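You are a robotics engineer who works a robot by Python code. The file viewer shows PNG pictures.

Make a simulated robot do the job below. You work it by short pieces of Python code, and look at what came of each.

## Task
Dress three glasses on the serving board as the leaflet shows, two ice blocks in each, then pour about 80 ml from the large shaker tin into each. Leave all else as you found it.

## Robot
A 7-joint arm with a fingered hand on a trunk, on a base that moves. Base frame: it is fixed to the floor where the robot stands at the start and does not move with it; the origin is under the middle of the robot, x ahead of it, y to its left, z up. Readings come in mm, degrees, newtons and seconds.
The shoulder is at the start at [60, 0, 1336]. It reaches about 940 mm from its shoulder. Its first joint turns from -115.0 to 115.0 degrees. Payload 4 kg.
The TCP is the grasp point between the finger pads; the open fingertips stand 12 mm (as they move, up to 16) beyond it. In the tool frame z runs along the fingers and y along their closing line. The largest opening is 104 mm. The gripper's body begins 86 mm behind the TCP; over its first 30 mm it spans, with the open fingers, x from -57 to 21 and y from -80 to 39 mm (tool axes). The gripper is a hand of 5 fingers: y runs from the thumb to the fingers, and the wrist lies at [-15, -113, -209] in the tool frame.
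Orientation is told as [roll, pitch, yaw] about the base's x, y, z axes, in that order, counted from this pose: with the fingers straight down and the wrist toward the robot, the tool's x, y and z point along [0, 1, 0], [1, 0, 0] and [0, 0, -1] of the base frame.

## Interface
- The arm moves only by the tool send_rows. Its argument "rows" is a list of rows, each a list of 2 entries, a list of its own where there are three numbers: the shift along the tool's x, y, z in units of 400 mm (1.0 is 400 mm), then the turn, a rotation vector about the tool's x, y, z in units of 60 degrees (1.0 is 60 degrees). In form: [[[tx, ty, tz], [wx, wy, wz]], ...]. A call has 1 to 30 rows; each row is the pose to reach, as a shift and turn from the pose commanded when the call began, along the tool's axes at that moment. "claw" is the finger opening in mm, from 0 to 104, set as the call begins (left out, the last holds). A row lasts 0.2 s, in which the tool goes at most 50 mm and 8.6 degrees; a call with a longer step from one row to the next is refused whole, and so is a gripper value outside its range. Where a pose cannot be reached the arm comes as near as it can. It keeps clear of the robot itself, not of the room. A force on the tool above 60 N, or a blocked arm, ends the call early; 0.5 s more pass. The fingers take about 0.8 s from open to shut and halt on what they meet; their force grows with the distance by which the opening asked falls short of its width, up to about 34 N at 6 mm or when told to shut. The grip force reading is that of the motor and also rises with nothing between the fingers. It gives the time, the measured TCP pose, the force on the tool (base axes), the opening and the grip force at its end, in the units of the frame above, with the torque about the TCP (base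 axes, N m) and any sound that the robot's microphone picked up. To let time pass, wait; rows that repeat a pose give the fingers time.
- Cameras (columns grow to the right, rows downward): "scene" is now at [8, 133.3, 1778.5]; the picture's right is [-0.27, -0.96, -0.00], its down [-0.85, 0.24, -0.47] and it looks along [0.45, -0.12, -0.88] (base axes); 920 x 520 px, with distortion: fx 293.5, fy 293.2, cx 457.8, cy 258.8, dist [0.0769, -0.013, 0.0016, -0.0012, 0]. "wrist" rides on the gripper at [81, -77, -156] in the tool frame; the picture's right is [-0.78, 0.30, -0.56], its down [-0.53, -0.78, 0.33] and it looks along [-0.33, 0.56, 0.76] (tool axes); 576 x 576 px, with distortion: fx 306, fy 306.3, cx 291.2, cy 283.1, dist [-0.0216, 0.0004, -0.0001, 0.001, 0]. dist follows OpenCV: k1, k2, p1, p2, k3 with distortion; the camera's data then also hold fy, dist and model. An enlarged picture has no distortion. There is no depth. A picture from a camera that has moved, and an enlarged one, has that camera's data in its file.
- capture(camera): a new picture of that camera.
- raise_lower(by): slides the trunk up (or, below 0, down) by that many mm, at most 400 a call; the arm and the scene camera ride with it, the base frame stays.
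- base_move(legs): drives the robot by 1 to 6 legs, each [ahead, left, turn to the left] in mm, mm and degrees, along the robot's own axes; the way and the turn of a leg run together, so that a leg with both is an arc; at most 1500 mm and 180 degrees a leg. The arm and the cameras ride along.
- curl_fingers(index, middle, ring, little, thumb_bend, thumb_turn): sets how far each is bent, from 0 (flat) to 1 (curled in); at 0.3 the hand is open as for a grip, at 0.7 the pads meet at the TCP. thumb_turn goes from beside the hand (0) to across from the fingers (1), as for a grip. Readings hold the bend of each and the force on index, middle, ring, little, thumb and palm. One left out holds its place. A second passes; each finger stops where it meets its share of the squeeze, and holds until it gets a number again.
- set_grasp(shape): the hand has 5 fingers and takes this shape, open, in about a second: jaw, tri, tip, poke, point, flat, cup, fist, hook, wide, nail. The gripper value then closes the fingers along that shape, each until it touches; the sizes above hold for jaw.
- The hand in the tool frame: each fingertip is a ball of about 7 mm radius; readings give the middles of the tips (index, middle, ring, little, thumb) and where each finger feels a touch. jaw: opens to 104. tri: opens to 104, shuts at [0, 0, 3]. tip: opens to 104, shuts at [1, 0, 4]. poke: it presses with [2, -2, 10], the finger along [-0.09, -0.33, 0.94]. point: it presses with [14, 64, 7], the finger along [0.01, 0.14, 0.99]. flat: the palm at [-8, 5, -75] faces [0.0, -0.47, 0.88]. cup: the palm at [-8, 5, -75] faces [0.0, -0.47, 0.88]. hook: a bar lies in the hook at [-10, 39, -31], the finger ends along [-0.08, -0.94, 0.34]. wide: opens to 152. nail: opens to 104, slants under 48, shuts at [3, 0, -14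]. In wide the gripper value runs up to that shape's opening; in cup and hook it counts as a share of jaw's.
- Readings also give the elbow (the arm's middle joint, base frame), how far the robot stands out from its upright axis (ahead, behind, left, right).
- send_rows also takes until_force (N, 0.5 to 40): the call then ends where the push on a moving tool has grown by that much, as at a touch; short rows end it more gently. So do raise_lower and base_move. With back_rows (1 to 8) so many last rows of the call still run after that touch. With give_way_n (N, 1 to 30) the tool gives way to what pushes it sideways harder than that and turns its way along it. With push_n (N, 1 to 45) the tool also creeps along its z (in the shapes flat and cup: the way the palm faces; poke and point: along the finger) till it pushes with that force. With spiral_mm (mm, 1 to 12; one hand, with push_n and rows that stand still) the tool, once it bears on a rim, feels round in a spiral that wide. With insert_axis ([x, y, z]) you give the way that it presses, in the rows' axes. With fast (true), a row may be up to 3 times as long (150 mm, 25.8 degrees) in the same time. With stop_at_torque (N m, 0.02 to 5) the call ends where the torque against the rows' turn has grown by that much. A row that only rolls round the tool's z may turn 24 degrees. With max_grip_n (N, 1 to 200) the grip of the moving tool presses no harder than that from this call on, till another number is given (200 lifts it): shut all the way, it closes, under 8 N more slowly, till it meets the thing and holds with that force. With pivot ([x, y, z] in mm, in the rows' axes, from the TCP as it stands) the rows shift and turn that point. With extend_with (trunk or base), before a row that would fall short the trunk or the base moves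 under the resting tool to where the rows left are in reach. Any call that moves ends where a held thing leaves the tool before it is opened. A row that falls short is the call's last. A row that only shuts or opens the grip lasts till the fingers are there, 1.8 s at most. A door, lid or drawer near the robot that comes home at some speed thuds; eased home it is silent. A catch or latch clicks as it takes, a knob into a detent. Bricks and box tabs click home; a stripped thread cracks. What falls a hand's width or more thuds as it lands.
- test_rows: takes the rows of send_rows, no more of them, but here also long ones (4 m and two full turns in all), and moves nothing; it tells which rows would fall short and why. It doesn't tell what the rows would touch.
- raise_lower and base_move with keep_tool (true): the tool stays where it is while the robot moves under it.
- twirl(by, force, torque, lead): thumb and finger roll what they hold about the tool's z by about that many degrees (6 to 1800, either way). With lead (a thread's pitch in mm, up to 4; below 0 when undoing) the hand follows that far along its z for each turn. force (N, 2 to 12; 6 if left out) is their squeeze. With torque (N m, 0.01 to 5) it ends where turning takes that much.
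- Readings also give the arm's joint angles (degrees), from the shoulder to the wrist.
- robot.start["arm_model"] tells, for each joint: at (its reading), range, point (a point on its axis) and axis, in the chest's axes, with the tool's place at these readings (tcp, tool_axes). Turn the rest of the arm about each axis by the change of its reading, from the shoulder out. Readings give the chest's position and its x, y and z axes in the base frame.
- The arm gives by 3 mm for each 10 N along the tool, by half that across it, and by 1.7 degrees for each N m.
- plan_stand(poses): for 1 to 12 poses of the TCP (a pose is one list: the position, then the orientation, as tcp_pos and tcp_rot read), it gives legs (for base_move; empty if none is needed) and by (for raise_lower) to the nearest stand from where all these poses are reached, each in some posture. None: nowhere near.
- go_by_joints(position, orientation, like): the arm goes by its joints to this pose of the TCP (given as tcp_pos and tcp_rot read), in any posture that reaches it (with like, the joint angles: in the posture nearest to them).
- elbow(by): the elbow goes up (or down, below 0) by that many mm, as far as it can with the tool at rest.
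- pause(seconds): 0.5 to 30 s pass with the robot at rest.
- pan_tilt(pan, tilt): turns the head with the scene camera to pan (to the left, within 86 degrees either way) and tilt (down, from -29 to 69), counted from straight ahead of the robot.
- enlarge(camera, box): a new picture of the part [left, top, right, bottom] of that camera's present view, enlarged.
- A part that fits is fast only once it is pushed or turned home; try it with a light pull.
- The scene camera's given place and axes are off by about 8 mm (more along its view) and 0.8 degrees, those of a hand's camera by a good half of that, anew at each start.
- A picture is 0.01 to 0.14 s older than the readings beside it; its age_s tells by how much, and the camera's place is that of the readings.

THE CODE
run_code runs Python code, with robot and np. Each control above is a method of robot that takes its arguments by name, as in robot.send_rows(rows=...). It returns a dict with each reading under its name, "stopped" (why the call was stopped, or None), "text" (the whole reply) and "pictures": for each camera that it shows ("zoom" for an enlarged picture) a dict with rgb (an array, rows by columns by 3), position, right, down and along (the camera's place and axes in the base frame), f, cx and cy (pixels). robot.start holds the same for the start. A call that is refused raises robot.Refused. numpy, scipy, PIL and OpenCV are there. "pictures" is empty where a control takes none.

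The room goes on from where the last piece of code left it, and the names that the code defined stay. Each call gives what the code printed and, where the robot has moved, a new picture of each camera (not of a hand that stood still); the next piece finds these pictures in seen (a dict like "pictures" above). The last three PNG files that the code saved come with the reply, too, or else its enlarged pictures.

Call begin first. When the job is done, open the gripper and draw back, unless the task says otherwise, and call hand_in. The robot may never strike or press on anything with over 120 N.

Request:
begin()

```text
The code runs in /workdir/runs/start0.
t: 0.0
tcp_pos: [339.9, -306.6, 1042.9]
tcp_rot: [0.0, 0.0, -0.1]
ft_force: [0.2, 0.6, 0.8]
wrist_torque: [-0.01, 0.01, -0.04]
gripper_width: 103.6
finger_force: 0.1
shape: jaw
bend: [0.3, 0.3, 0.3, 0.3, 0.3, 0.97]
finger forces: [0.0, 0.0, 0.1, 0.0, 0.1, 0.1]
fingertips: [[5.6, 57.7, 2.7], [-10.7, 58.4, 3.6], [-27.0, 58.9, 0.7], [-42.6, 56.2, -19.4], [-1.0, -58.8, 1.7]]
joint angles: [55.5, 45.3, -8.1, 115.9, -87.0, -37.3, 33.1]
elbow: [201.8, -205.8, 1582.5]
trunk travel left (down, up): [-916.0, 74.0]
robot x, y, heading: [1.0, 0.3, -0.0]
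stands out: [417.0, 276.0, 276.0, 379.0]
chest position: [0.5, -0.6, 1336.7]
chest axes: [[1.0, 0.0, -0.0009], [0.0, 1.0, 0.0007], [0.0009, -0.0007, 1.0]]
head pan, tilt: [-15.4, 62.2]
at 0 s; pictures: scene, wrist
```

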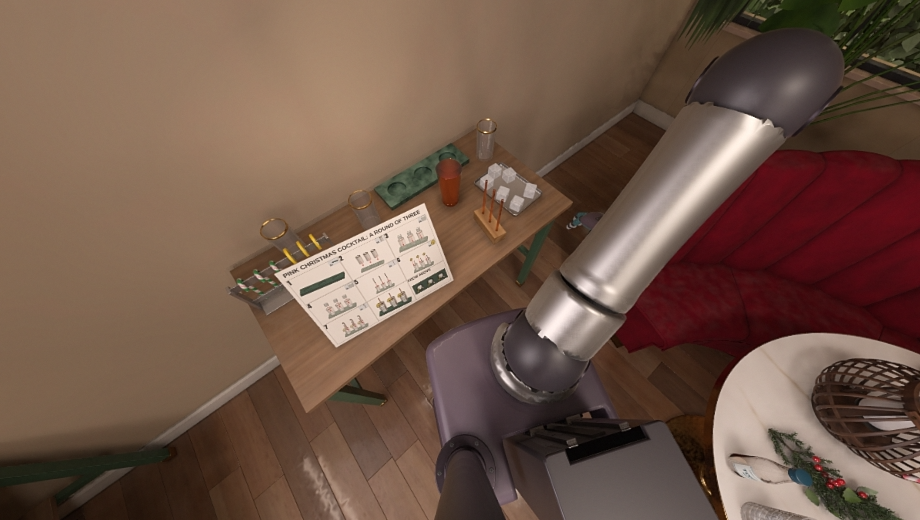

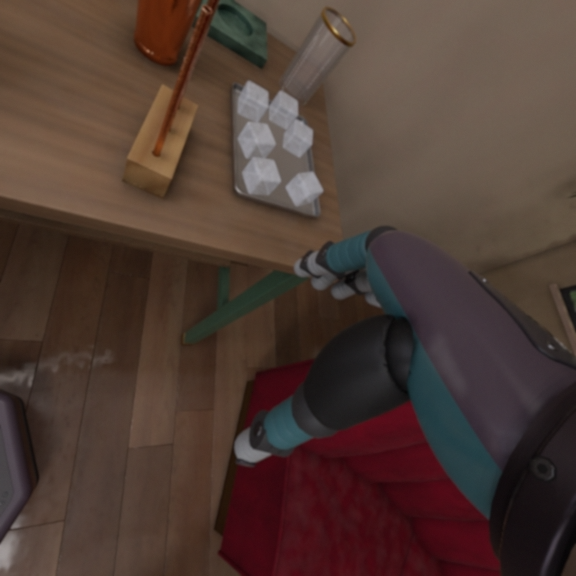

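```python
from PIL import Image
import cv2, json
print(robot.start.keys())
print(robot.start['arm_model'])
def save(p,name,scale=1):
    im=Image.fromarray(p['rgb'])
    if scale!=1: im=im.resize((int(im.width*scale),int(im.height*scale)),Image.LANCZOS)
    im.save(name)
r=robot.enlarge(camera='scene',box=[270,195,460,350]); z=r['pictures']['zoom']; print({k:v for k,v in z.items() if k!='rgb'}, z['rgb'].shape); save(z,'a.png')
r=robot.enlarge(camera='scene',box=[360,100,580,260]); save(r['pictures']['zoom'],'b.png')
r=robot.enlarge(camera='scene',box=[215,175,400,325]); save(r['pictures']['zoom'],'c.png')
```

```text
dict_keys(['stopped', 'text', 't', 'tcp_pos', 'tcp_rot', 'ft_force', 'wrist_torque', 'gripper_width', 'finger_force', 'shape', 'bend', 'finger forces', 'fingertips', 'joint angles', 'elbow', 'trunk travel left (down, up)', 'robot x, y, heading', 'stands out', 'chest position', 'chest axes', 'head pan, tilt', 'pictures', 'arm_model'])
{'at': [55.54, 45.35, -8.12, 115.94, -86.96, -37.31, 33.12], 'range': [[-112.0, 112.0], [-18.0, 155.0], [-147.0, 147.0], [2.0, 152.0], [-164.0, 164.0], [-115.0, 115.0], [-172.0, 172.0]], 'point': [[58.9, 0.8, -99.8], [58.9, 0.9, 0.2], [101.1, -60.6, 74.0], [199.5, -204.2, 246.4], [207.8, -241.4, 141.1], [225.4, -320.3, -82.8], [267.6, -320.4, -138.6]], 'axis': [[0.0009, -0.0007, -1.0], [0.8245, 0.5659, 0.0003], [0.4019, -0.5861, 0.7035], [0.8725, 0.4782, -0.1001], [0.074, -0.3318, -0.9405], [-0.436, 0.8374, -0.3297], [0.6025, -0.0006, -0.7981]], 'slides': [False, False, False, False, False, False, False], 'tcp': [339.1, -305.5, -291.9], 'tool_axes': [[0.0001, 1.0, -0.0006], [1.0, -0.0001, 0.0009], [0.0009, -0.0006, -1.0]]}
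{'position': array([   8. ,  133.3, 1778.5]), 'right': array([-2.662e-01, -9.639e-01, -4.000e-04]), 'down': array([-0.8528,  0.2357, -0.466 ]), 'along': array([ 0.4493, -0.1237, -0.8848]), 'f': 984.8, 'cx': 761.9, 'cy': 213.7, 'age_s': 0.072} (518, 920, 3)
at 0 s; pictures: a.png, b.png, c.png
```

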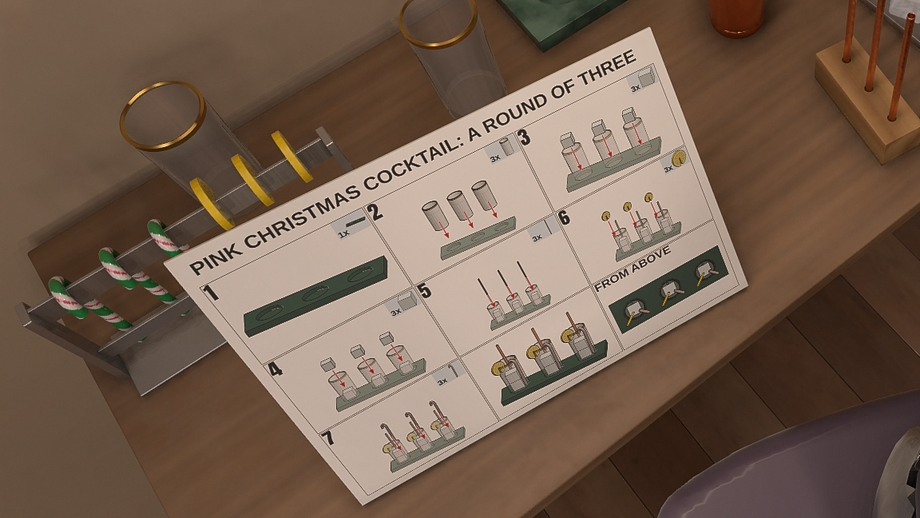

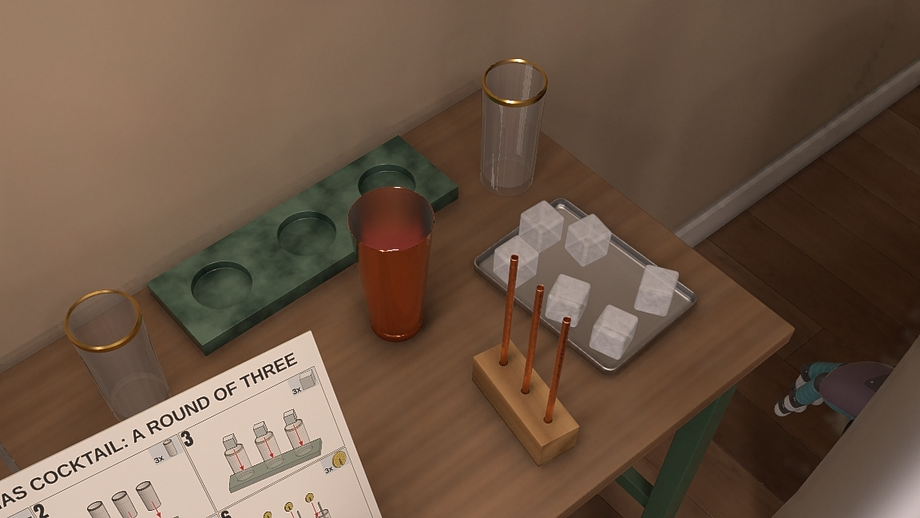

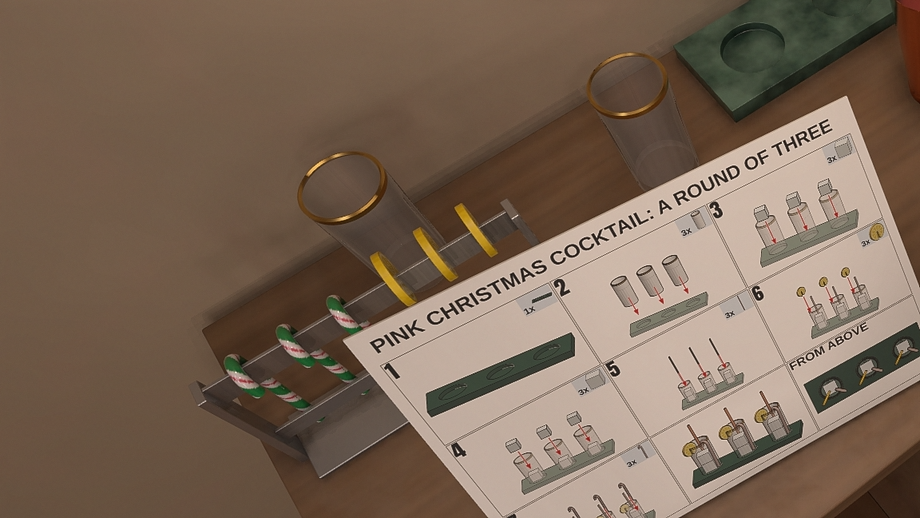

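```python
r=robot.enlarge(camera='scene',box=[365,250,455,320]); save(r['pictures']['zoom'],'a.png'); print(r['pictures']['zoom']['f'])
r=robot.enlarge(camera='scene',box=[315,280,405,345]); save(r['pictures']['zoom'],'b.png')
r=robot.enlarge(camera='scene',box=[355,215,450,290]); save(r['pictures']['zoom'],'c.png')
```

```text
2174.3
at 0 s; pictures: a.png, b.png, c.png
```

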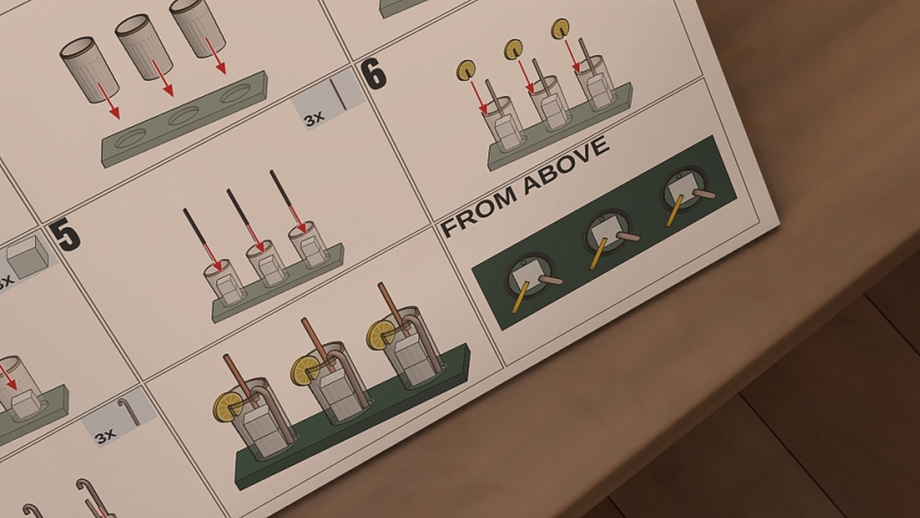

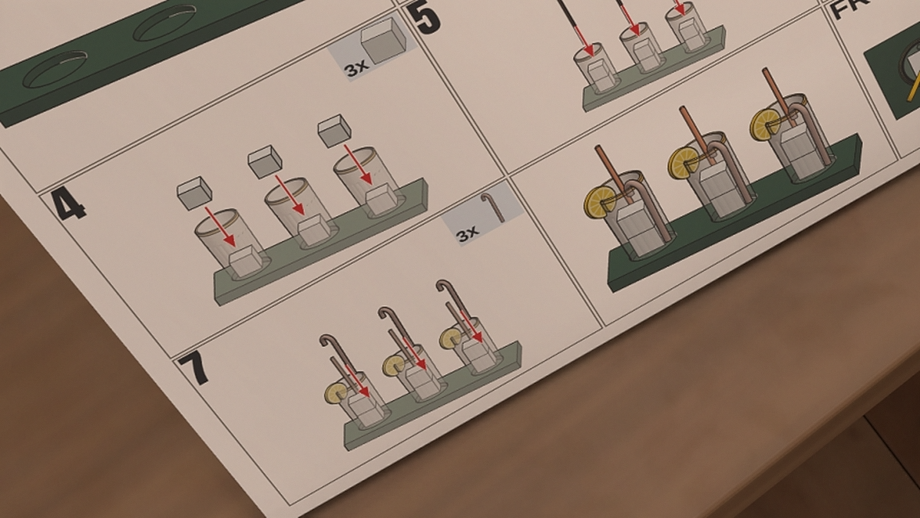

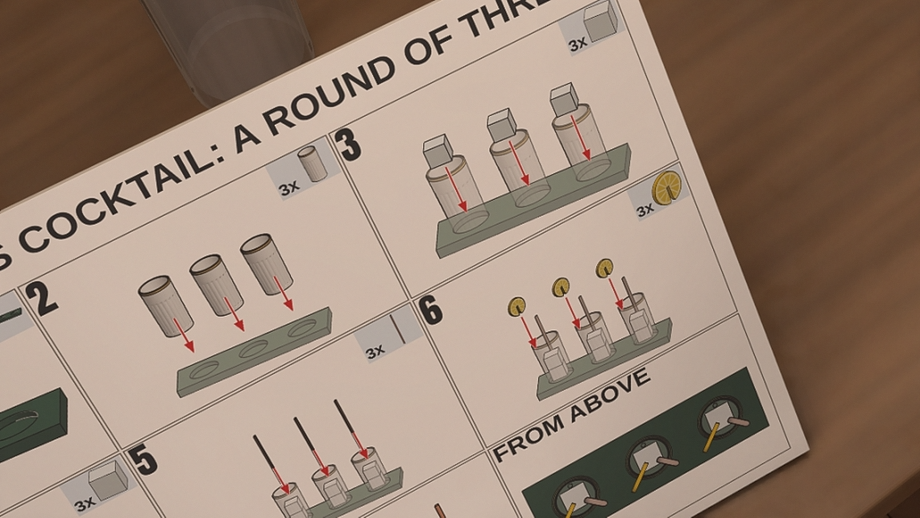

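```python
r=robot.enlarge(camera='scene',box=[405,262,450,298]); save(r['pictures']['zoom'],'a.png'); print(r['pictures']['zoom']['f'])
r=robot.enlarge(camera='scene',box=[372,280,417,320]); save(r['pictures']['zoom'],'b.png')
s=robot.capture(camera='scene'); print(s.keys()); print({k:v for k,v in s['pictures']['scene'].items() if k!='rgb'})
w=robot.capture(camera='wrist');print({k:v for k,v in w['pictures']['wrist'].items() if k!='rgb'})
print(w['text'])
```

```text
4214.2
dict_keys(['stopped', 'text', 'taken', 'pictures'])
{'position': array([   8. ,  133.3, 1778.5]), 'right': array([-2.662e-01, -9.639e-01, -4.000e-04]), 'down': array([-0.8528,  0.2357, -0.466 ]), 'along': array([ 0.4493, -0.1237, -0.8848]), 'f': 293.5, 'cx': 457.8, 'cy': 258.8, 'fy': 293.2, 'dist': array([ 0.0769, -0.013 ,  0.0016, -0.0012,  0.    ]), 'model': 'radial', 'age_s': 0.072}
{'position': array([ 262.9, -225.8, 1200.1]), 'right': array([ 0.298 , -0.7763,  0.5554]), 'down': array([-0.7758, -0.536 , -0.333 ]), 'along': array([ 0.5562, -0.3316, -0.7621]), 'f': 306.0, 'cx': 291.2, 'cy': 283.1, 'fy': 306.3, 'dist': array([-0.0216,  0.0004, -0.0001,  0.001 ,  0.    ]), 'model': 'radial', 'age_s': 0.089}
taken
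at 0 s; pictures: a.png, b.png
```

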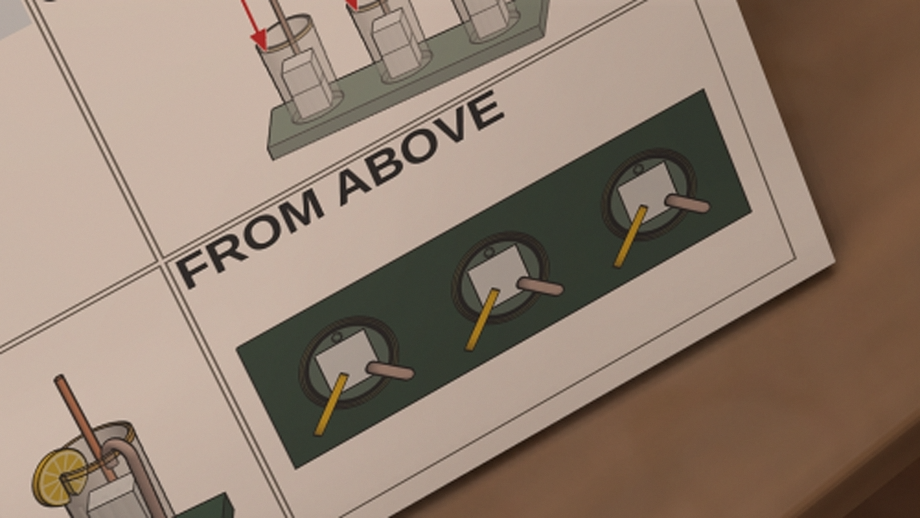

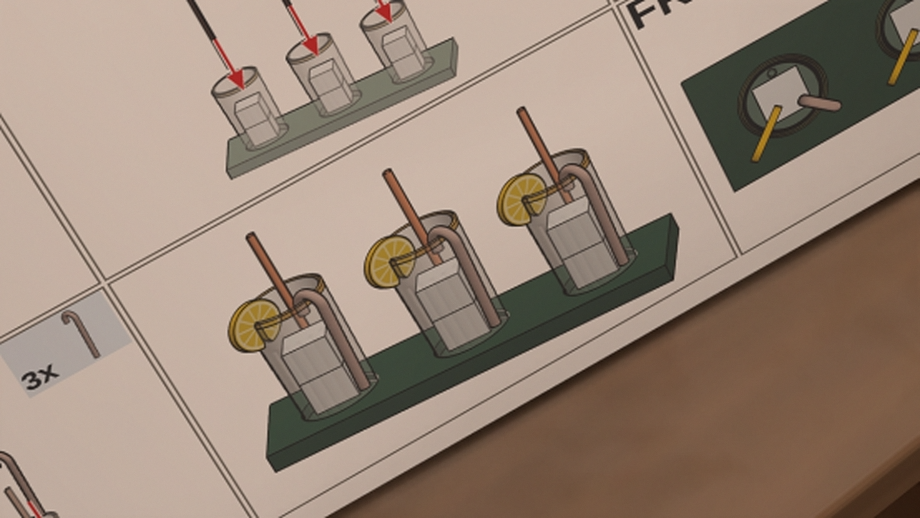

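```python
a=np.array(Image.open('a.png'))
src=np.float32([[237,348],[704,89],[752,211],[296,468]])
dst=np.float32([[50,50],[1050,50],[1050,330],[50,330]])
H=cv2.getPerspectiveTransform(src,dst)
Image.fromarray(cv2.warpPerspective(a,H,(1100,400),flags=cv2.INTER_CUBIC)).save('c.png')
def ray(p,u,v):
    f=p['f']; fy=p.get('fy',f)
    if 'dist' in p and p['dist'] is not None:
        K=np.array([[f,0,p['cx']],[0,fy,p['cy']],[0,0,1]])
        xy=cv2.undistortPointsIter(np.array([[[u,v]]],float),K,np.array(p['dist']),None,None,(3,100,1e-9))[0,0]
    else: xy=np.array([(u-p['cx'])/f,(v-p['cy'])/fy])
    d=np.array(p['right'])*xy[0]+np.array(p['down'])*xy[1]+np.array(p['along'])
    return np.array(p['position'],float),d/np.linalg.norm(d)
def onz(p,u,v,z):
    o,d=ray(p,u,v); return o+d*(z-o[2])/d[2]
def tri(*obs):
    A=np.zeros((3,3));b=np.zeros(3);rs=[]
    for p,u,v in obs:
        o,d=ray(p,u,v);M=np.eye(3)-np.outer(d,d);A+=M;b+=M@o;rs.append((o,M))
    X=np.linalg.solve(A,b)
    return X.round(1),[round(float(np.linalg.norm(M@(X-o))),1) for o,M in rs]
def proj(p,X):
    X=np.atleast_2d(np.array(X,float))-np.array(p['position'])
    c=np.stack([X@p['right'],X@p['down'],X@p['along']],1)
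    f=p['f']; fy=p.get('fy',f)
    K=np.array([[f,0,p['cx']],[0,fy,p['cy']],[0,0,1]])
    d=np.array(p['dist']) if p.get('dist') is not None else np.zeros(5)
    return cv2.projectPoints(c,np.zeros(3),np.zeros(3),K,d)[0][:,0]
S0=s['pictures']['scene'];W0=w['pictures']['wrist']
zb=robot.enlarge(camera='scene',box=[360,100,580,260])['pictures']['zoom']
print('table corner',tri((zb,793,329),(W0,345,258)))
print('glass rim',tri((zb,515,82),(W0,338,27)))
print('board corner top',tri((zb,458,186),(W0,267,57)))
print('block',tri((zb,541,464),(W0,124,181)))
print('tray',tri((zb,611,373),(W0,236,193)))
```

```text
table corner (array([ 525.7, -403.9,  960.1]), [15.3, 15.3])
glass rim (array([ 928. , -230.5,  998.1]), [8.4, 8.4])
board corner top (array([ 892.5, -155.9,  889.2]), [6.3, 6.3])
block (array([ 484.9, -132.9,  879.5]), [2.7, 2.7])
tray (array([ 571.3, -242.6,  885.1]), [6.0, 6.0])
at 0 s; pictures: c.png
```

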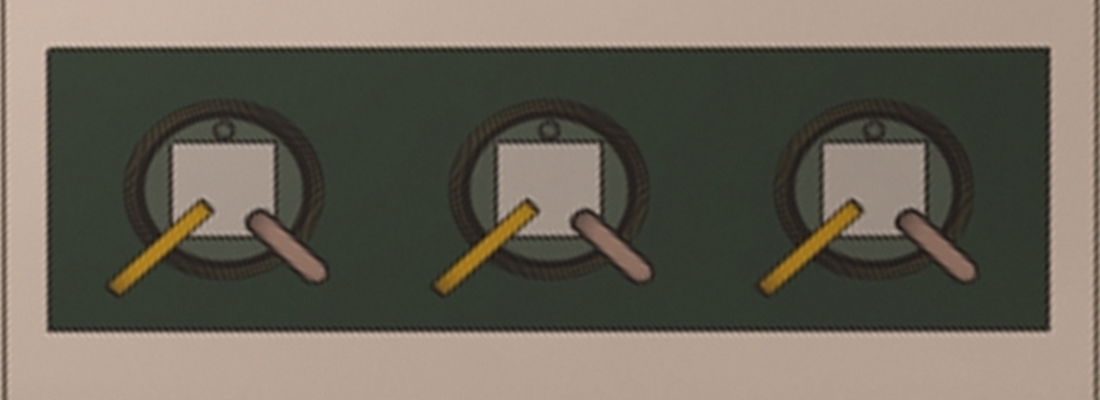

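```python
from scipy.spatial.transform import Rotation as Rot
R0=np.array([[0,1,0],[1,0,0],[0,0,-1]],float).T
def r2R(rot): return Rot.from_euler('xyz',rot,degrees=True).as_matrix()@R0
def R2r(R): return Rot.from_matrix(R@R0.T).as_euler('xyz',degrees=True)
r=robot.pan_tilt(pan=60,tilt=45); print(r['text']); p=robot.capture(camera='scene')['pictures']['scene']; save(p,'a.png')
r=robot.pan_tilt(pan=-70,tilt=40); p=robot.capture(camera='scene')['pictures']['scene']; save(p,'b.png')
r=robot.pan_tilt(pan=0,tilt=50); S1=robot.capture(camera='scene')['pictures']['scene']; print({k:v for k,v in S1.items() if k!='rgb'})
Z1=robot.enlarge(camera='scene',box=[300,170,620,350])['pictures']['zoom']; save(Z1,'c.png')
```

```text
t: 1.9
tcp_pos: [339.9, -306.5, 1042.9]
tcp_rot: [0.1, 0.1, -0.1]
ft_force: [0.1, -1.4, -0.3]
wrist_torque: [0.01, -0.04, -0.01]
gripper_width: 103.6
finger_force: 0.0
shape: jaw
bend: [0.3, 0.3, 0.3, 0.3, 0.3, 0.97]
finger forces: [0.0, 0.0, 0.0, 0.1, 0.0, 0.0]
fingertips: [[5.6, 57.7, 2.7], [-10.7, 58.4, 3.6], [-27.0, 58.9, 0.7], [-42.6, 56.2, -19.4], [-1.0, -58.8, 1.7]]
joint angles: [55.5, 45.3, -8.1, 115.9, -87.1, -37.3, 33.3]
elbow: [201.8, -205.8, 1582.5]
trunk travel left (down, up): [-916.0, 74.0]
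robot x, y, heading: [1.0, 0.3, -0.0]
stands out: [417.0, 276.0, 282.0, 379.0]
chest position: [0.5, -0.5, 1336.7]
chest axes: [[1.0, 0.0, -0.0008], [0.0, 1.0, 0.0006], [0.0008, -0.0006, 1.0]]
head pan, tilt: [60.1, 45.0]
{'position': array([  25.1,  151.7, 1794.7]), 'right': array([ 8.e-04, -1.e+00, -7.e-04]), 'down': array([-7.674e-01, -2.000e-04, -6.412e-01]), 'along': array([ 0.6412,  0.001 , -0.7674]), 'f': 293.5, 'cx': 457.8, 'cy': 258.8, 'fy': 293.2, 'dist': array([ 0.0769, -0.013 ,  0.0016, -0.0012,  0.    ]), 'model': 'radial', 'age_s': 0.087}
at 6 s; pictures: scene, wrist, a.png, b.png, c.png
```

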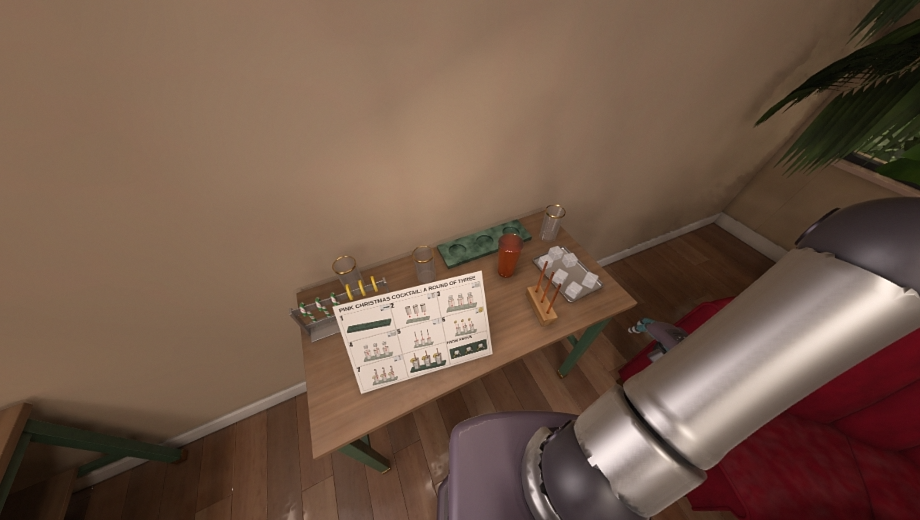

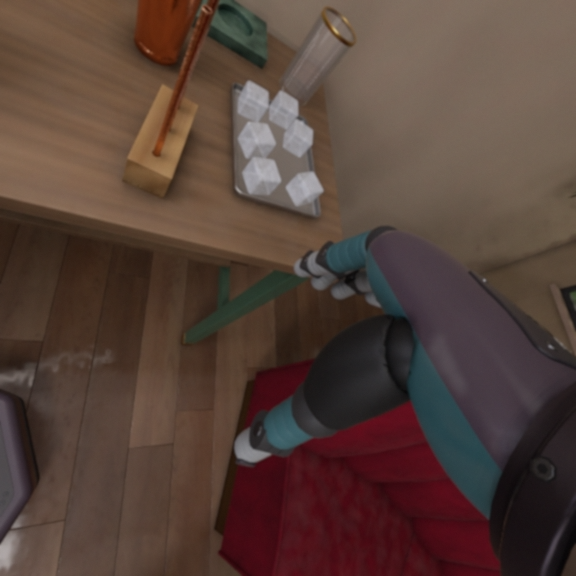

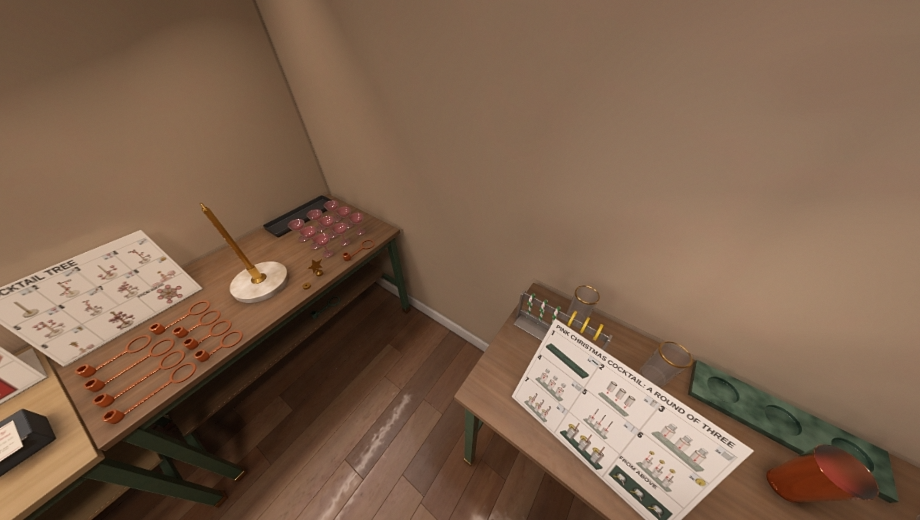

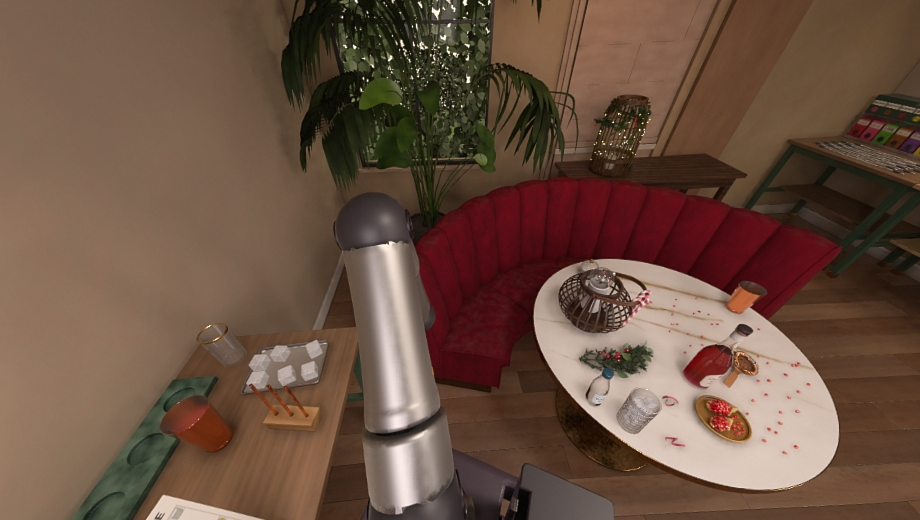

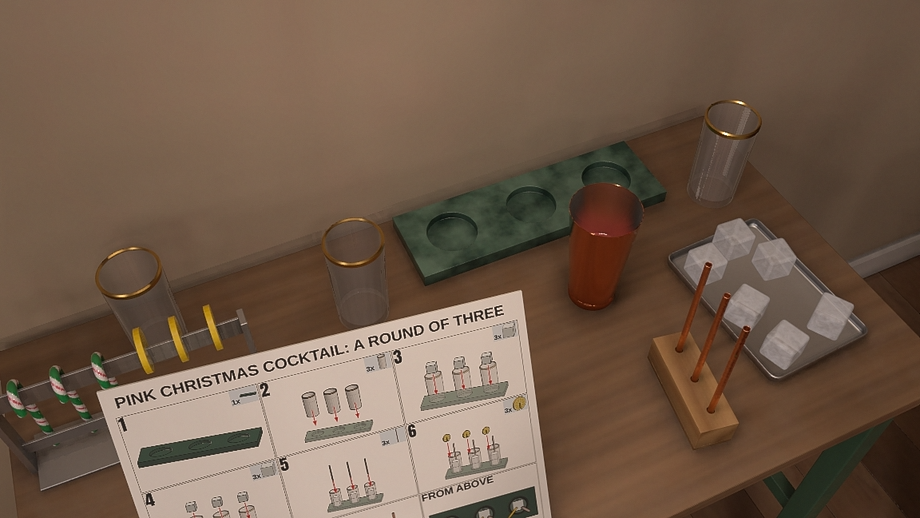

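```python
for z in (860,880):
    print(z)
    for n,(u,v) in dict(FL=(314,458),FR=(637,303),BL=(292,291),BR=(540,211)).items(): print(n,onz(S1,u,v,z).round())
print('floor wall',onz(S1,170,447,0).round(),onz(S1,305,391,0).round(),onz(S1,605,265,0).round(),onz(S1,718,221,0).round())
print('legs',onz(S1,388,471,0).round(),onz(S1,562,377,0).round())
for n,(u,v,z) in dict(g1=(129,272,1000),g2=(353,242,1000),g3=(733,119,1000),r1=(452,232,888),r2=(531,204,888),r3=(606,178,888),tin=(607,209,1030),tinb=(592,293,870),lem1=(143,350,1000),lem3=(213,327,1000),cane1=(14,385,1000),lfTL=(97,392,1050),lfTR=(521,291,1050)).items(): print(n,onz(Z1,u,v,z).round())
print(onz(S1,361,392,875).round(),onz(S1,492,353,875).round())
```

```text
860
FL [139. 522. 860.]
FR [ 599. -493.  860.]
BL [650. 769. 860.]
BR [1104. -239.  860.]
880
FL [136. 514. 880.]
FR [ 587. -479.  880.]
BL [637. 756. 880.]
BR [1081. -231.  880.]
floor wall [ 313. 1575.    0.] [ 551. 1016.    0.] [1464. -980.    0.] [ 1947. -2056.     0.]
legs [184. 490.   0.] [ 621. -459.   -0.]
g1 [ 663.  542. 1000.]
g2 [ 711.  277. 1000.]
g3 [ 940. -241. 1000.]
r1 [826. 154. 888.]
r2 [881.  39. 888.]
r3 [935. -77. 888.]
tin [ 739.  -37. 1030.]
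tinb [731. -37. 870.]
lem1 [ 552.  499. 1000.]
lem3 [ 583.  426. 1000.]
cane1 [ 506.  628. 1000.]
lfTL [ 468.  511. 1050.]
lfTR [ 596.   78. 1050.]
[288. 434. 875.] [401.  43. 875.]
at 6 s; pictures: none, as the robot has not moved
```

```python
ST={}
def upd(r):
    if 'tcp_pos' in r: ST.update({k:v for k,v in r.items() if k not in('pictures','text')})
    return r
def cur(): return np.array(ST['tcp_pos'],float), r2R(ST['tcp_rot'])
def mkrows(poses,p0=None,Rc=None):
    if p0 is None: p0,Rc=cur()
    return [[(Rc.T@(np.array(p)-p0)/400).tolist(),(Rot.from_matrix(Rc.T@R).as_rotvec(degrees=True)/60).tolist()] for p,R in poses]
def interp(p0,Ra,p1,Rb,step=40,ang=7,ease=False,nmin=1):
    rv=Rot.from_matrix(Ra.T@Rb).as_rotvec(degrees=True)
    k=1.5 if ease else 1
    n=int(max(nmin,np.ceil(k*np.linalg.norm(p1-p0)/step),np.ceil(k*np.linalg.norm(rv)/ang)))
    out=[]
    for i in range(1,n+1):
        s=i/n
        if ease: s=3*s*s-2*s**3
        out.append((p0+(p1-p0)*s,Ra@Rot.from_rotvec(rv*s,degrees=True).as_matrix()))
    return out
def brief(r):
    ex=[l for l in r['text'].split('\n') if l.split(':')[0] not in KN]
    print('pos',r['tcp_pos'],'rot',r['tcp_rot'],'F',r['ft_force'],'w',r['gripper_width'],'ff',r['finger_force'],'stop',r['stopped'],ex if ex else '')
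KN=set(['t','tcp_pos','tcp_rot','ft_force','wrist_torque','gripper_width','finger_force','shape','bend','finger forces','fingertips','joint angles','elbow','trunk travel left (down, up)','robot x, y, heading','stands out','chest position','chest axes','head pan, tilt'])
def run(poses,quiet=False,**kw):
    r=None
    for i in range(0,len(poses),30):
        r=upd(robot.send_rows(rows=mkrows(poses[i:i+30]),**kw))
        if r['stopped']: break
    if not quiet or r['stopped']: brief(r)
    return r
def goto(p=None,R=None,step=40,ang=7,ease=True,hold=0,**kw):
    p0,Ra=cur()
    p=p0 if p is None else np.array(p,float); R=Ra if R is None else R
    ps=interp(p0,Ra,p,R,step,ang,ease)
    ps+= [ps[-1]]*hold
    return run(ps,**kw)
def test(poses):
    return robot.test_rows(rows=mkrows(poses))['text']
upd(robot.pause(seconds=0.5))
print(test([(np.array([340,-306,1250]),R0)]))
r=goto([340,-306,1230],R0); print(r['text'])
```

```text
every row is in reach
fingertips at the last pose, as now bent (base frame): [[398.0, -299.0, 1248.0], [399.0, -316.0, 1247.0], [399.0, -333.0, 1251.0], [397.0, -348.0, 1270.0], [281.0, -305.0, 1249.0]]
pos [339.5, -306.2, 1231.1] rot [0.0, 0.1, -0.1] F [-0.4, 0.3, -0.2] w 103.7 ff 0.1 stop None ["joints allow a turn about the tool's z of: [40.0, -290.0]"]
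t: 8.8
tcp_pos: [339.5, -306.2, 1231.1]
tcp_rot: [0.0, 0.1, -0.1]
ft_force: [-0.4, 0.3, -0.2]
wrist_torque: [0.01, 0.02, 0.02]
gripper_width: 103.7
finger_force: 0.1
shape: jaw
bend: [0.3, 0.3, 0.3, 0.3, 0.3, 0.97]
finger forces: [0.0, 0.0, 0.0, 0.0, 0.0, 0.1]
fingertips: [[5.6, 57.7, 2.7], [-10.7, 58.4, 3.6], [-27.0, 58.9, 0.7], [-42.6, 56.2, -19.4], [-1.0, -58.8, 1.7]]
joint angles: [45.0, 17.1, -20.0, 115.3, -121.6, -46.7, 75.4]
elbow: [133.7, -70.0, 1671.8]
joints allow a turn about the tool's z of: [40.0, -290.0]
trunk travel left (down, up): [-916.0, 74.0]
robot x, y, heading: [1.0, 0.3, -0.0]
stands out: [416.0, 276.0, 276.0, 373.0]
chest position: [0.9, -1.1, 1335.1]
chest axes: [[1.0, 0.0, -0.0006], [0.0, 1.0, 0.0002], [0.0006, -0.0002, 1.0]]
head pan, tilt: [0.1, 50.1]
at 9 s; pictures: scene, wrist
```

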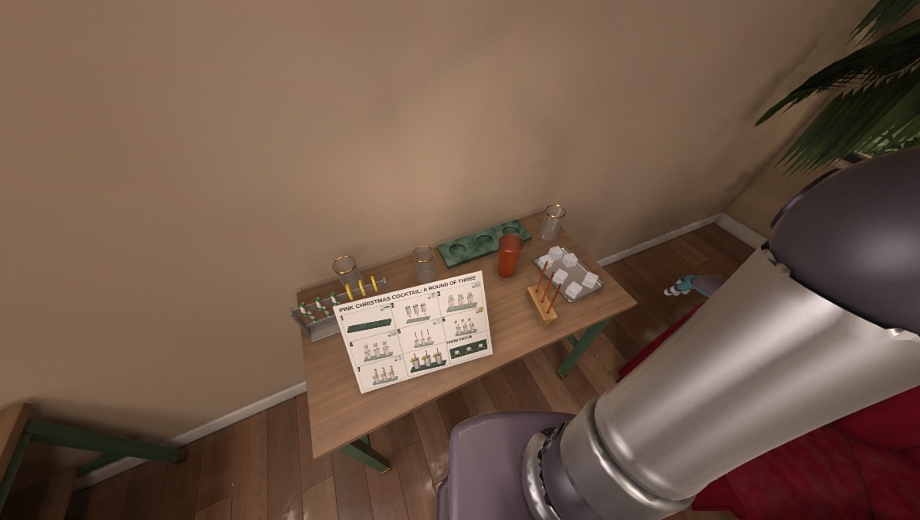

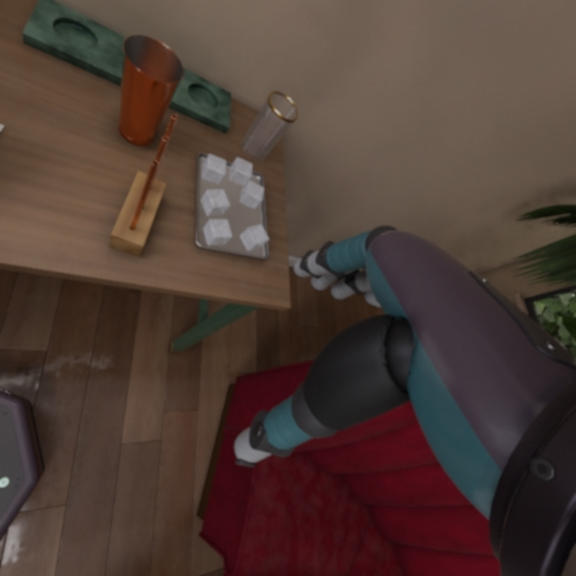

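```python
r=upd(robot.base_move(legs=[[0,0,24.4]])); print(r['text'])
r=upd(robot.pan_tilt(pan=-10,tilt=52))
```

```text
t: 10.6
tcp_pos: [435.5, -136.9, 1229.8]
tcp_rot: [0.1, 0.2, 24.4]
ft_force: [0.4, -0.3, 0.4]
wrist_torque: [0.01, 0.0, 0.0]
gripper_width: 103.7
finger_force: 0.1
shape: jaw
bend: [0.3, 0.3, 0.3, 0.3, 0.3, 0.97]
finger forces: [0.0, 0.0, 0.0, 0.1, 0.0, 0.0]
fingertips: [[5.6, 57.7, 2.7], [-10.7, 58.4, 3.6], [-27.0, 58.9, 0.7], [-42.6, 56.2, -19.4], [-1.0, -58.8, 1.7]]
joint angles: [45.0, 17.1, -20.1, 115.3, -121.7, -46.7, 75.4]
elbow: [150.7, -10.0, 1670.5]
trunk travel left (down, up): [-916.0, 74.0]
robot x, y, heading: [0.5, 2.9, 24.3]
stands out: [416.0, 276.0, 276.0, 373.0]
chest position: [1.1, -0.9, 1335.1]
chest axes: [[0.9107, 0.413, -0.0006], [-0.413, 0.9107, 0.0004], [0.0007, -0.0001, 1.0]]
head pan, tilt: [0.0, 50.1]
at 12 s; pictures: scene, wrist
```

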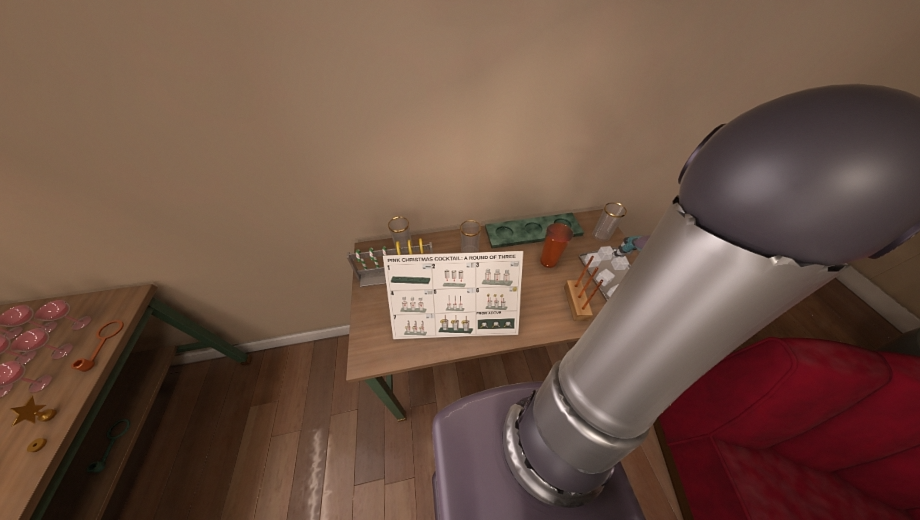

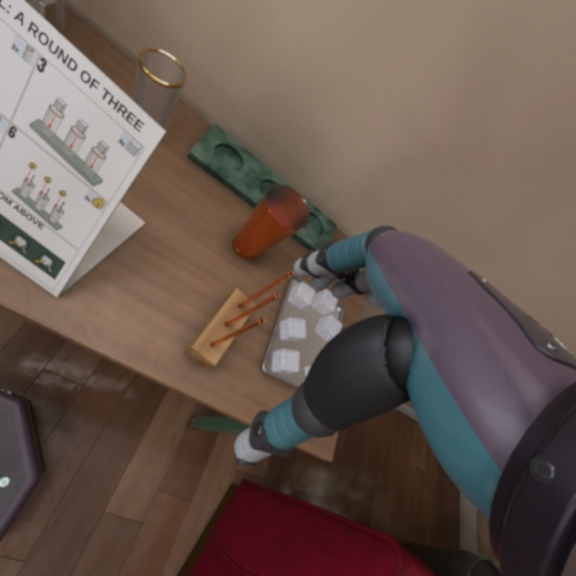

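```python
TH=24.4
RT=Rot.from_euler('z',TH,degrees=True).as_matrix()  # table->base
def cur(): return RT.T@np.array(ST['tcp_pos'],float), RT.T@r2R(ST['tcp_rot'])
def toT(p):
    q=dict(p)
    for k in('position','right','down','along'): q[k]=RT.T@np.array(p[k],float)
    return q
def brief(r):
    ex=[l for l in r['text'].split('\n') if l.split(':')[0] not in KN and not l.startswith('joints allow')]
    p,R=cur()
    print('pos',p.round(1),'rot',R2r(R).round(1),'F',(RT.T@np.array(r['ft_force'])).round(1),'w',r['gripper_width'],'ff',r['finger_force'],'stop',r['stopped'],ex if ex else '')
np.set_printoptions(suppress=True,linewidth=160)
PICS={}
def snap(name,cam='wrist',box=None):
    if box is None: p=robot.capture(camera=cam)['pictures'][cam]
    else: p=robot.enlarge(camera=cam,box=[int(b) for b in box])['pictures']['zoom']
    p=toT(p); p['cam']=cam; p['tcp']=cur(); p['st']=dict(ST); PICS[name]=p
    return p
def E(r=0,p=0,y=0): return r2R([r,p,y])
def J(): print('joints',ST['joint angles'],'elbow',(RT.T@np.array(ST['elbow'])).round(),'trunk',ST['trunk travel left (down, up)'])
snap('w0'); snap('s0','scene')
poses=[([480,-380,1230],E(0,0,0)),([560,-450,1230],E(10,10,20)),([600,-300,1230],E(0,0,0))]
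for i,(p,R) in enumerate(poses):
    print(test([(np.array(p),R)]).split('\n')[0])
    goto(p,R); J(); save(snap(f'w{i+1}'),'abc'[i]+'.png')
```

```text
every row is in reach
pos [ 480.7 -379.5 1232.3] rot [ 0.2  0.2 -0. ] F [-0.5  0.3  0.6] w 103.7 ff 0.0 stop None 
joints [39.5, 35.9, -18.3, 86.6, -123.5, -48.8, 92.4] elbow [ 220. -127. 1617.] trunk [-916.0, 74.0]
every row is in reach
pos [ 557.8 -451.3 1229.9] rot [ 9.6  9.9 19.8] F [ 0.4  0.5 -0.2] w 103.7 ff 0.1 stop None 
joints [47.1, 72.8, -19.6, 16.2, -132.7, -90.8, 112.3] elbow [ 287. -246. 1442.] trunk [-916.0, 74.0]
every row is in reach
pos [ 599.3 -299.6 1228.9] rot [ 0.2 -0.1  0.1] F [-0.4 -0.1 -0.3] w 103.7 ff 0.0 stop None 
joints [24.8, 40.5, -18.3, 79.5, -126.2, -41.8, 108.6] elbow [ 268.  -97. 1601.] trunk [-916.0, 74.0]
at 20 s; pictures: scene, wrist, a.png, b.png, c.png
```

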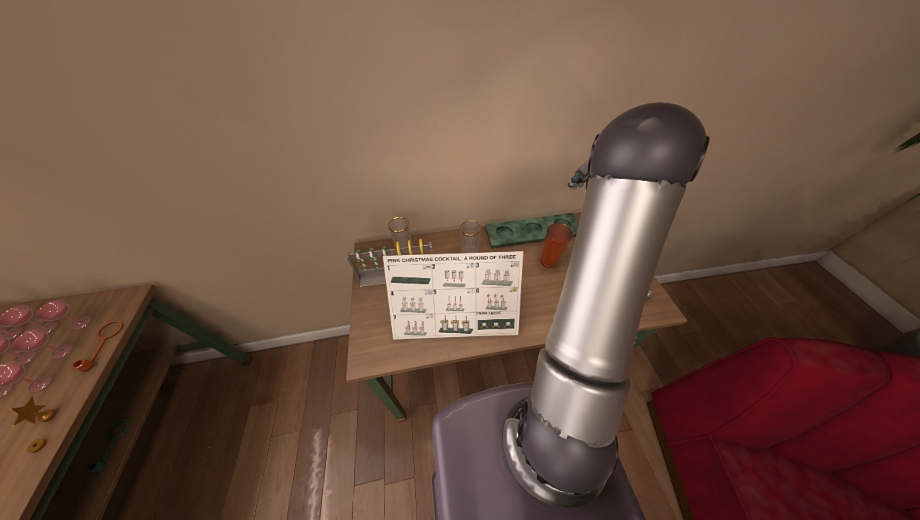

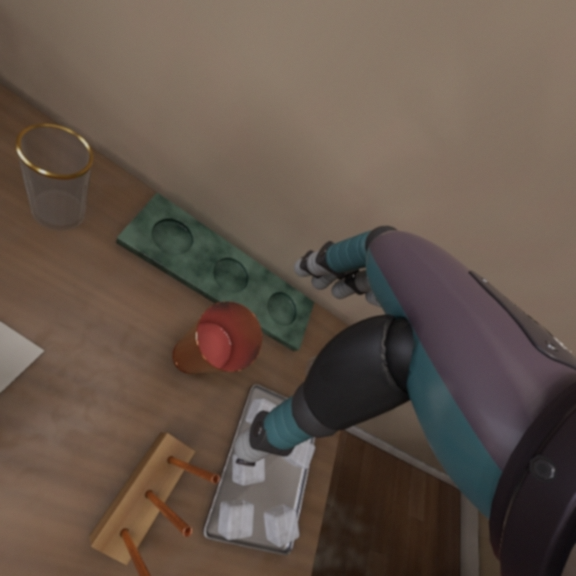

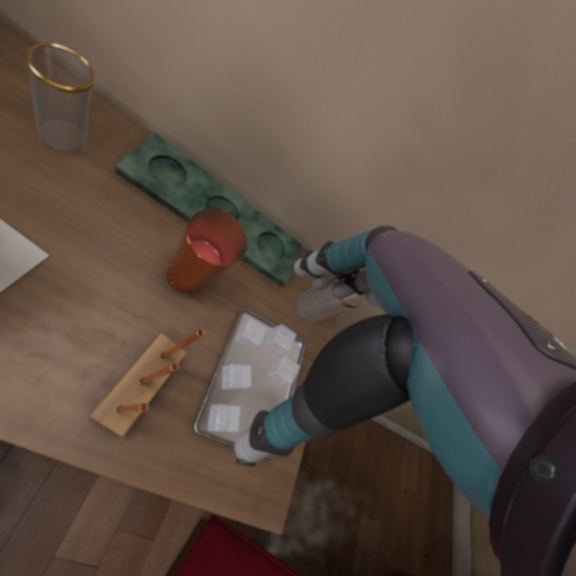

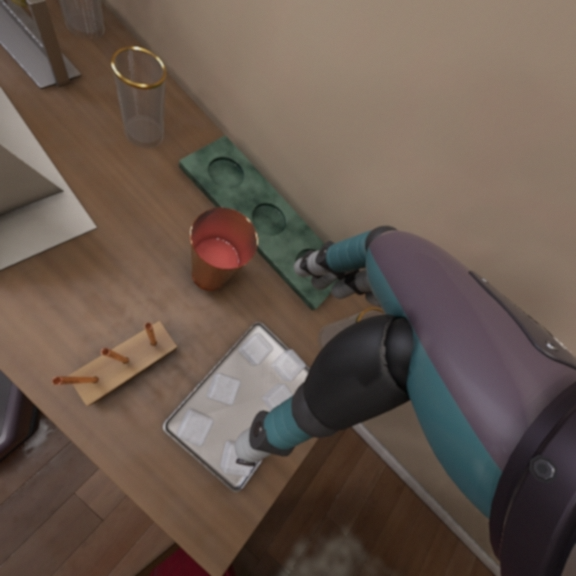

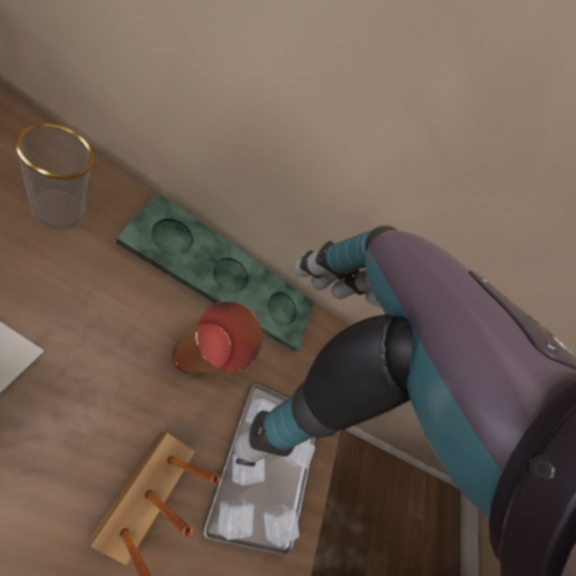

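```python
goto([480,-100,1300],E(0,0,0)); J()
upd(robot.pan_tilt(pan=-70,tilt=60)); p=snap('sR','scene'); save(p,'a.png',1.5)
print(p['position'])
```

```text
pos [ 478.9  -99.3 1300.6] rot [-0.5 -0.2 -0. ] F [-0.3 -0.9  0.8] w 103.7 ff 0.0 stop None 
joints [-3.8, 3.9, -25.1, 116.6, -149.3, -27.6, 135.6] elbow [  85.    0. 1687.] trunk [-916.0, 74.0]
[ -34.03915905   85.93733561 1781.8       ]
at 24 s; pictures: scene, wrist, a.png
```

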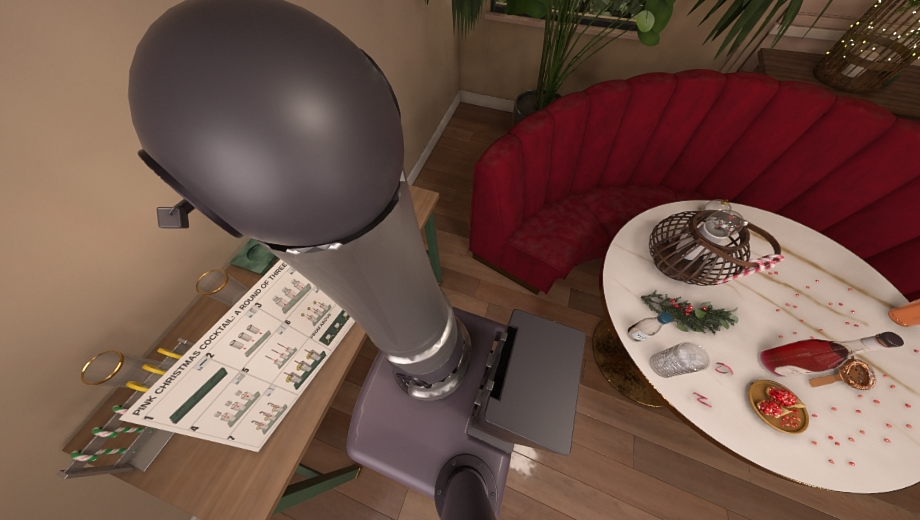

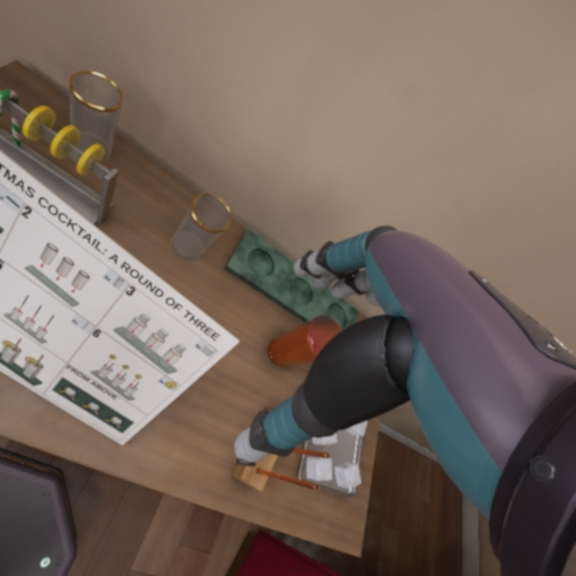

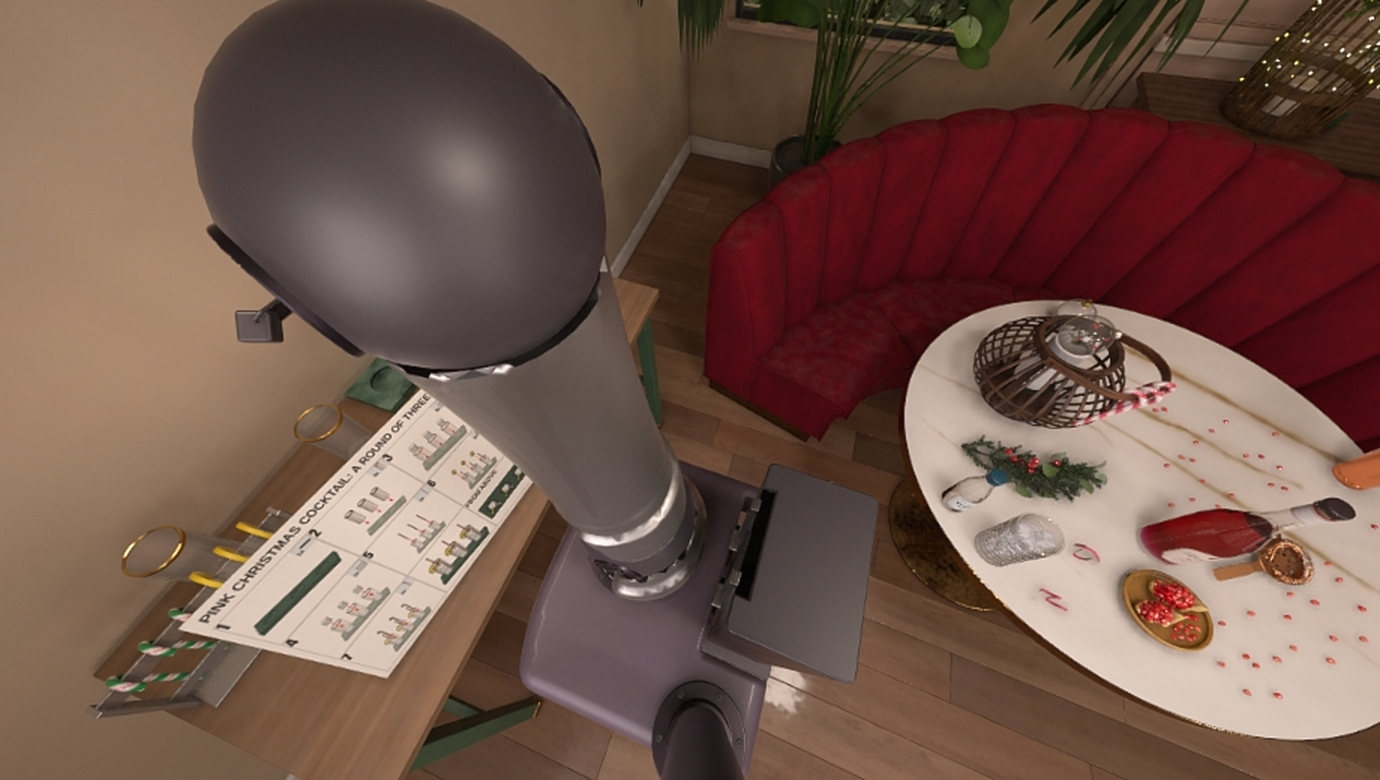

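```python
p=PICS['sR']
for n,(u,v,z) in dict(sofa1=(710,385,0),sofa2=(808,440,0),rt1=(905,400,750),rt2=(930,510,750),rt3=(1010,610,750),foot=(890,520,0),leg=(660,425,0),legL=(540,705,0),chest1=(522,680,1200),chest2=(565,530,1200)).items(): print(n,onz(p,u/1.5,v/1.5,z).round())
print(tri((PICS['w1'],116,170),(PICS['w2'],180,162),(PICS['w3'],117,239),(PICS['w0'],188,155)))
print(tri((PICS['w1'],49,256),(PICS['w2'],96,227),(PICS['w3'],44,351),(PICS['w0'],145,222)))
print(tri((PICS['w1'],284,533),(PICS['w0'],333,461)))
w=snap('w4')
print('leaflet TR',tri((PICS['w0'],166,130),(w,239,341),(PICS['s0'],523,252)))
print('leaflet BR',tri((PICS['w0'],58,295),(w,123,444),(PICS['s0'],518,333)))
```

```text
sofa1 [ 219. -936.    0.]
sofa2 [-269. -818.    0.]
rt1 [-382. -638.  750.]
rt2 [-464. -363.  750.]
rt3 [-623. -212.  750.]
foot [-636. -595.    0.]
leg [ 363. -664.    0.]
legL [357. 379.   0.]
chest1 [ 123.  170. 1200.]
chest2 [ 154.   18. 1200.]
(array([ 781.6, -120.2,  850.2]), [0.5, 2.4, 1.1, 2.4])
(array([ 579.5, -142.7,  849.2]), [0.6, 1.1, 0.9, 0.6])
(array([ 351.7, -700.3,  831.1]), [0.5, 0.5])
leaflet TR (array([ 532.2, -140.5, 1117.3]), [0.1, 8.2, 8.1])
leaflet BR (array([ 388.4, -119. ,  874.7]), [1.4, 10.4, 9.1])
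at 24 s; pictures: none, as the robot has not moved
```

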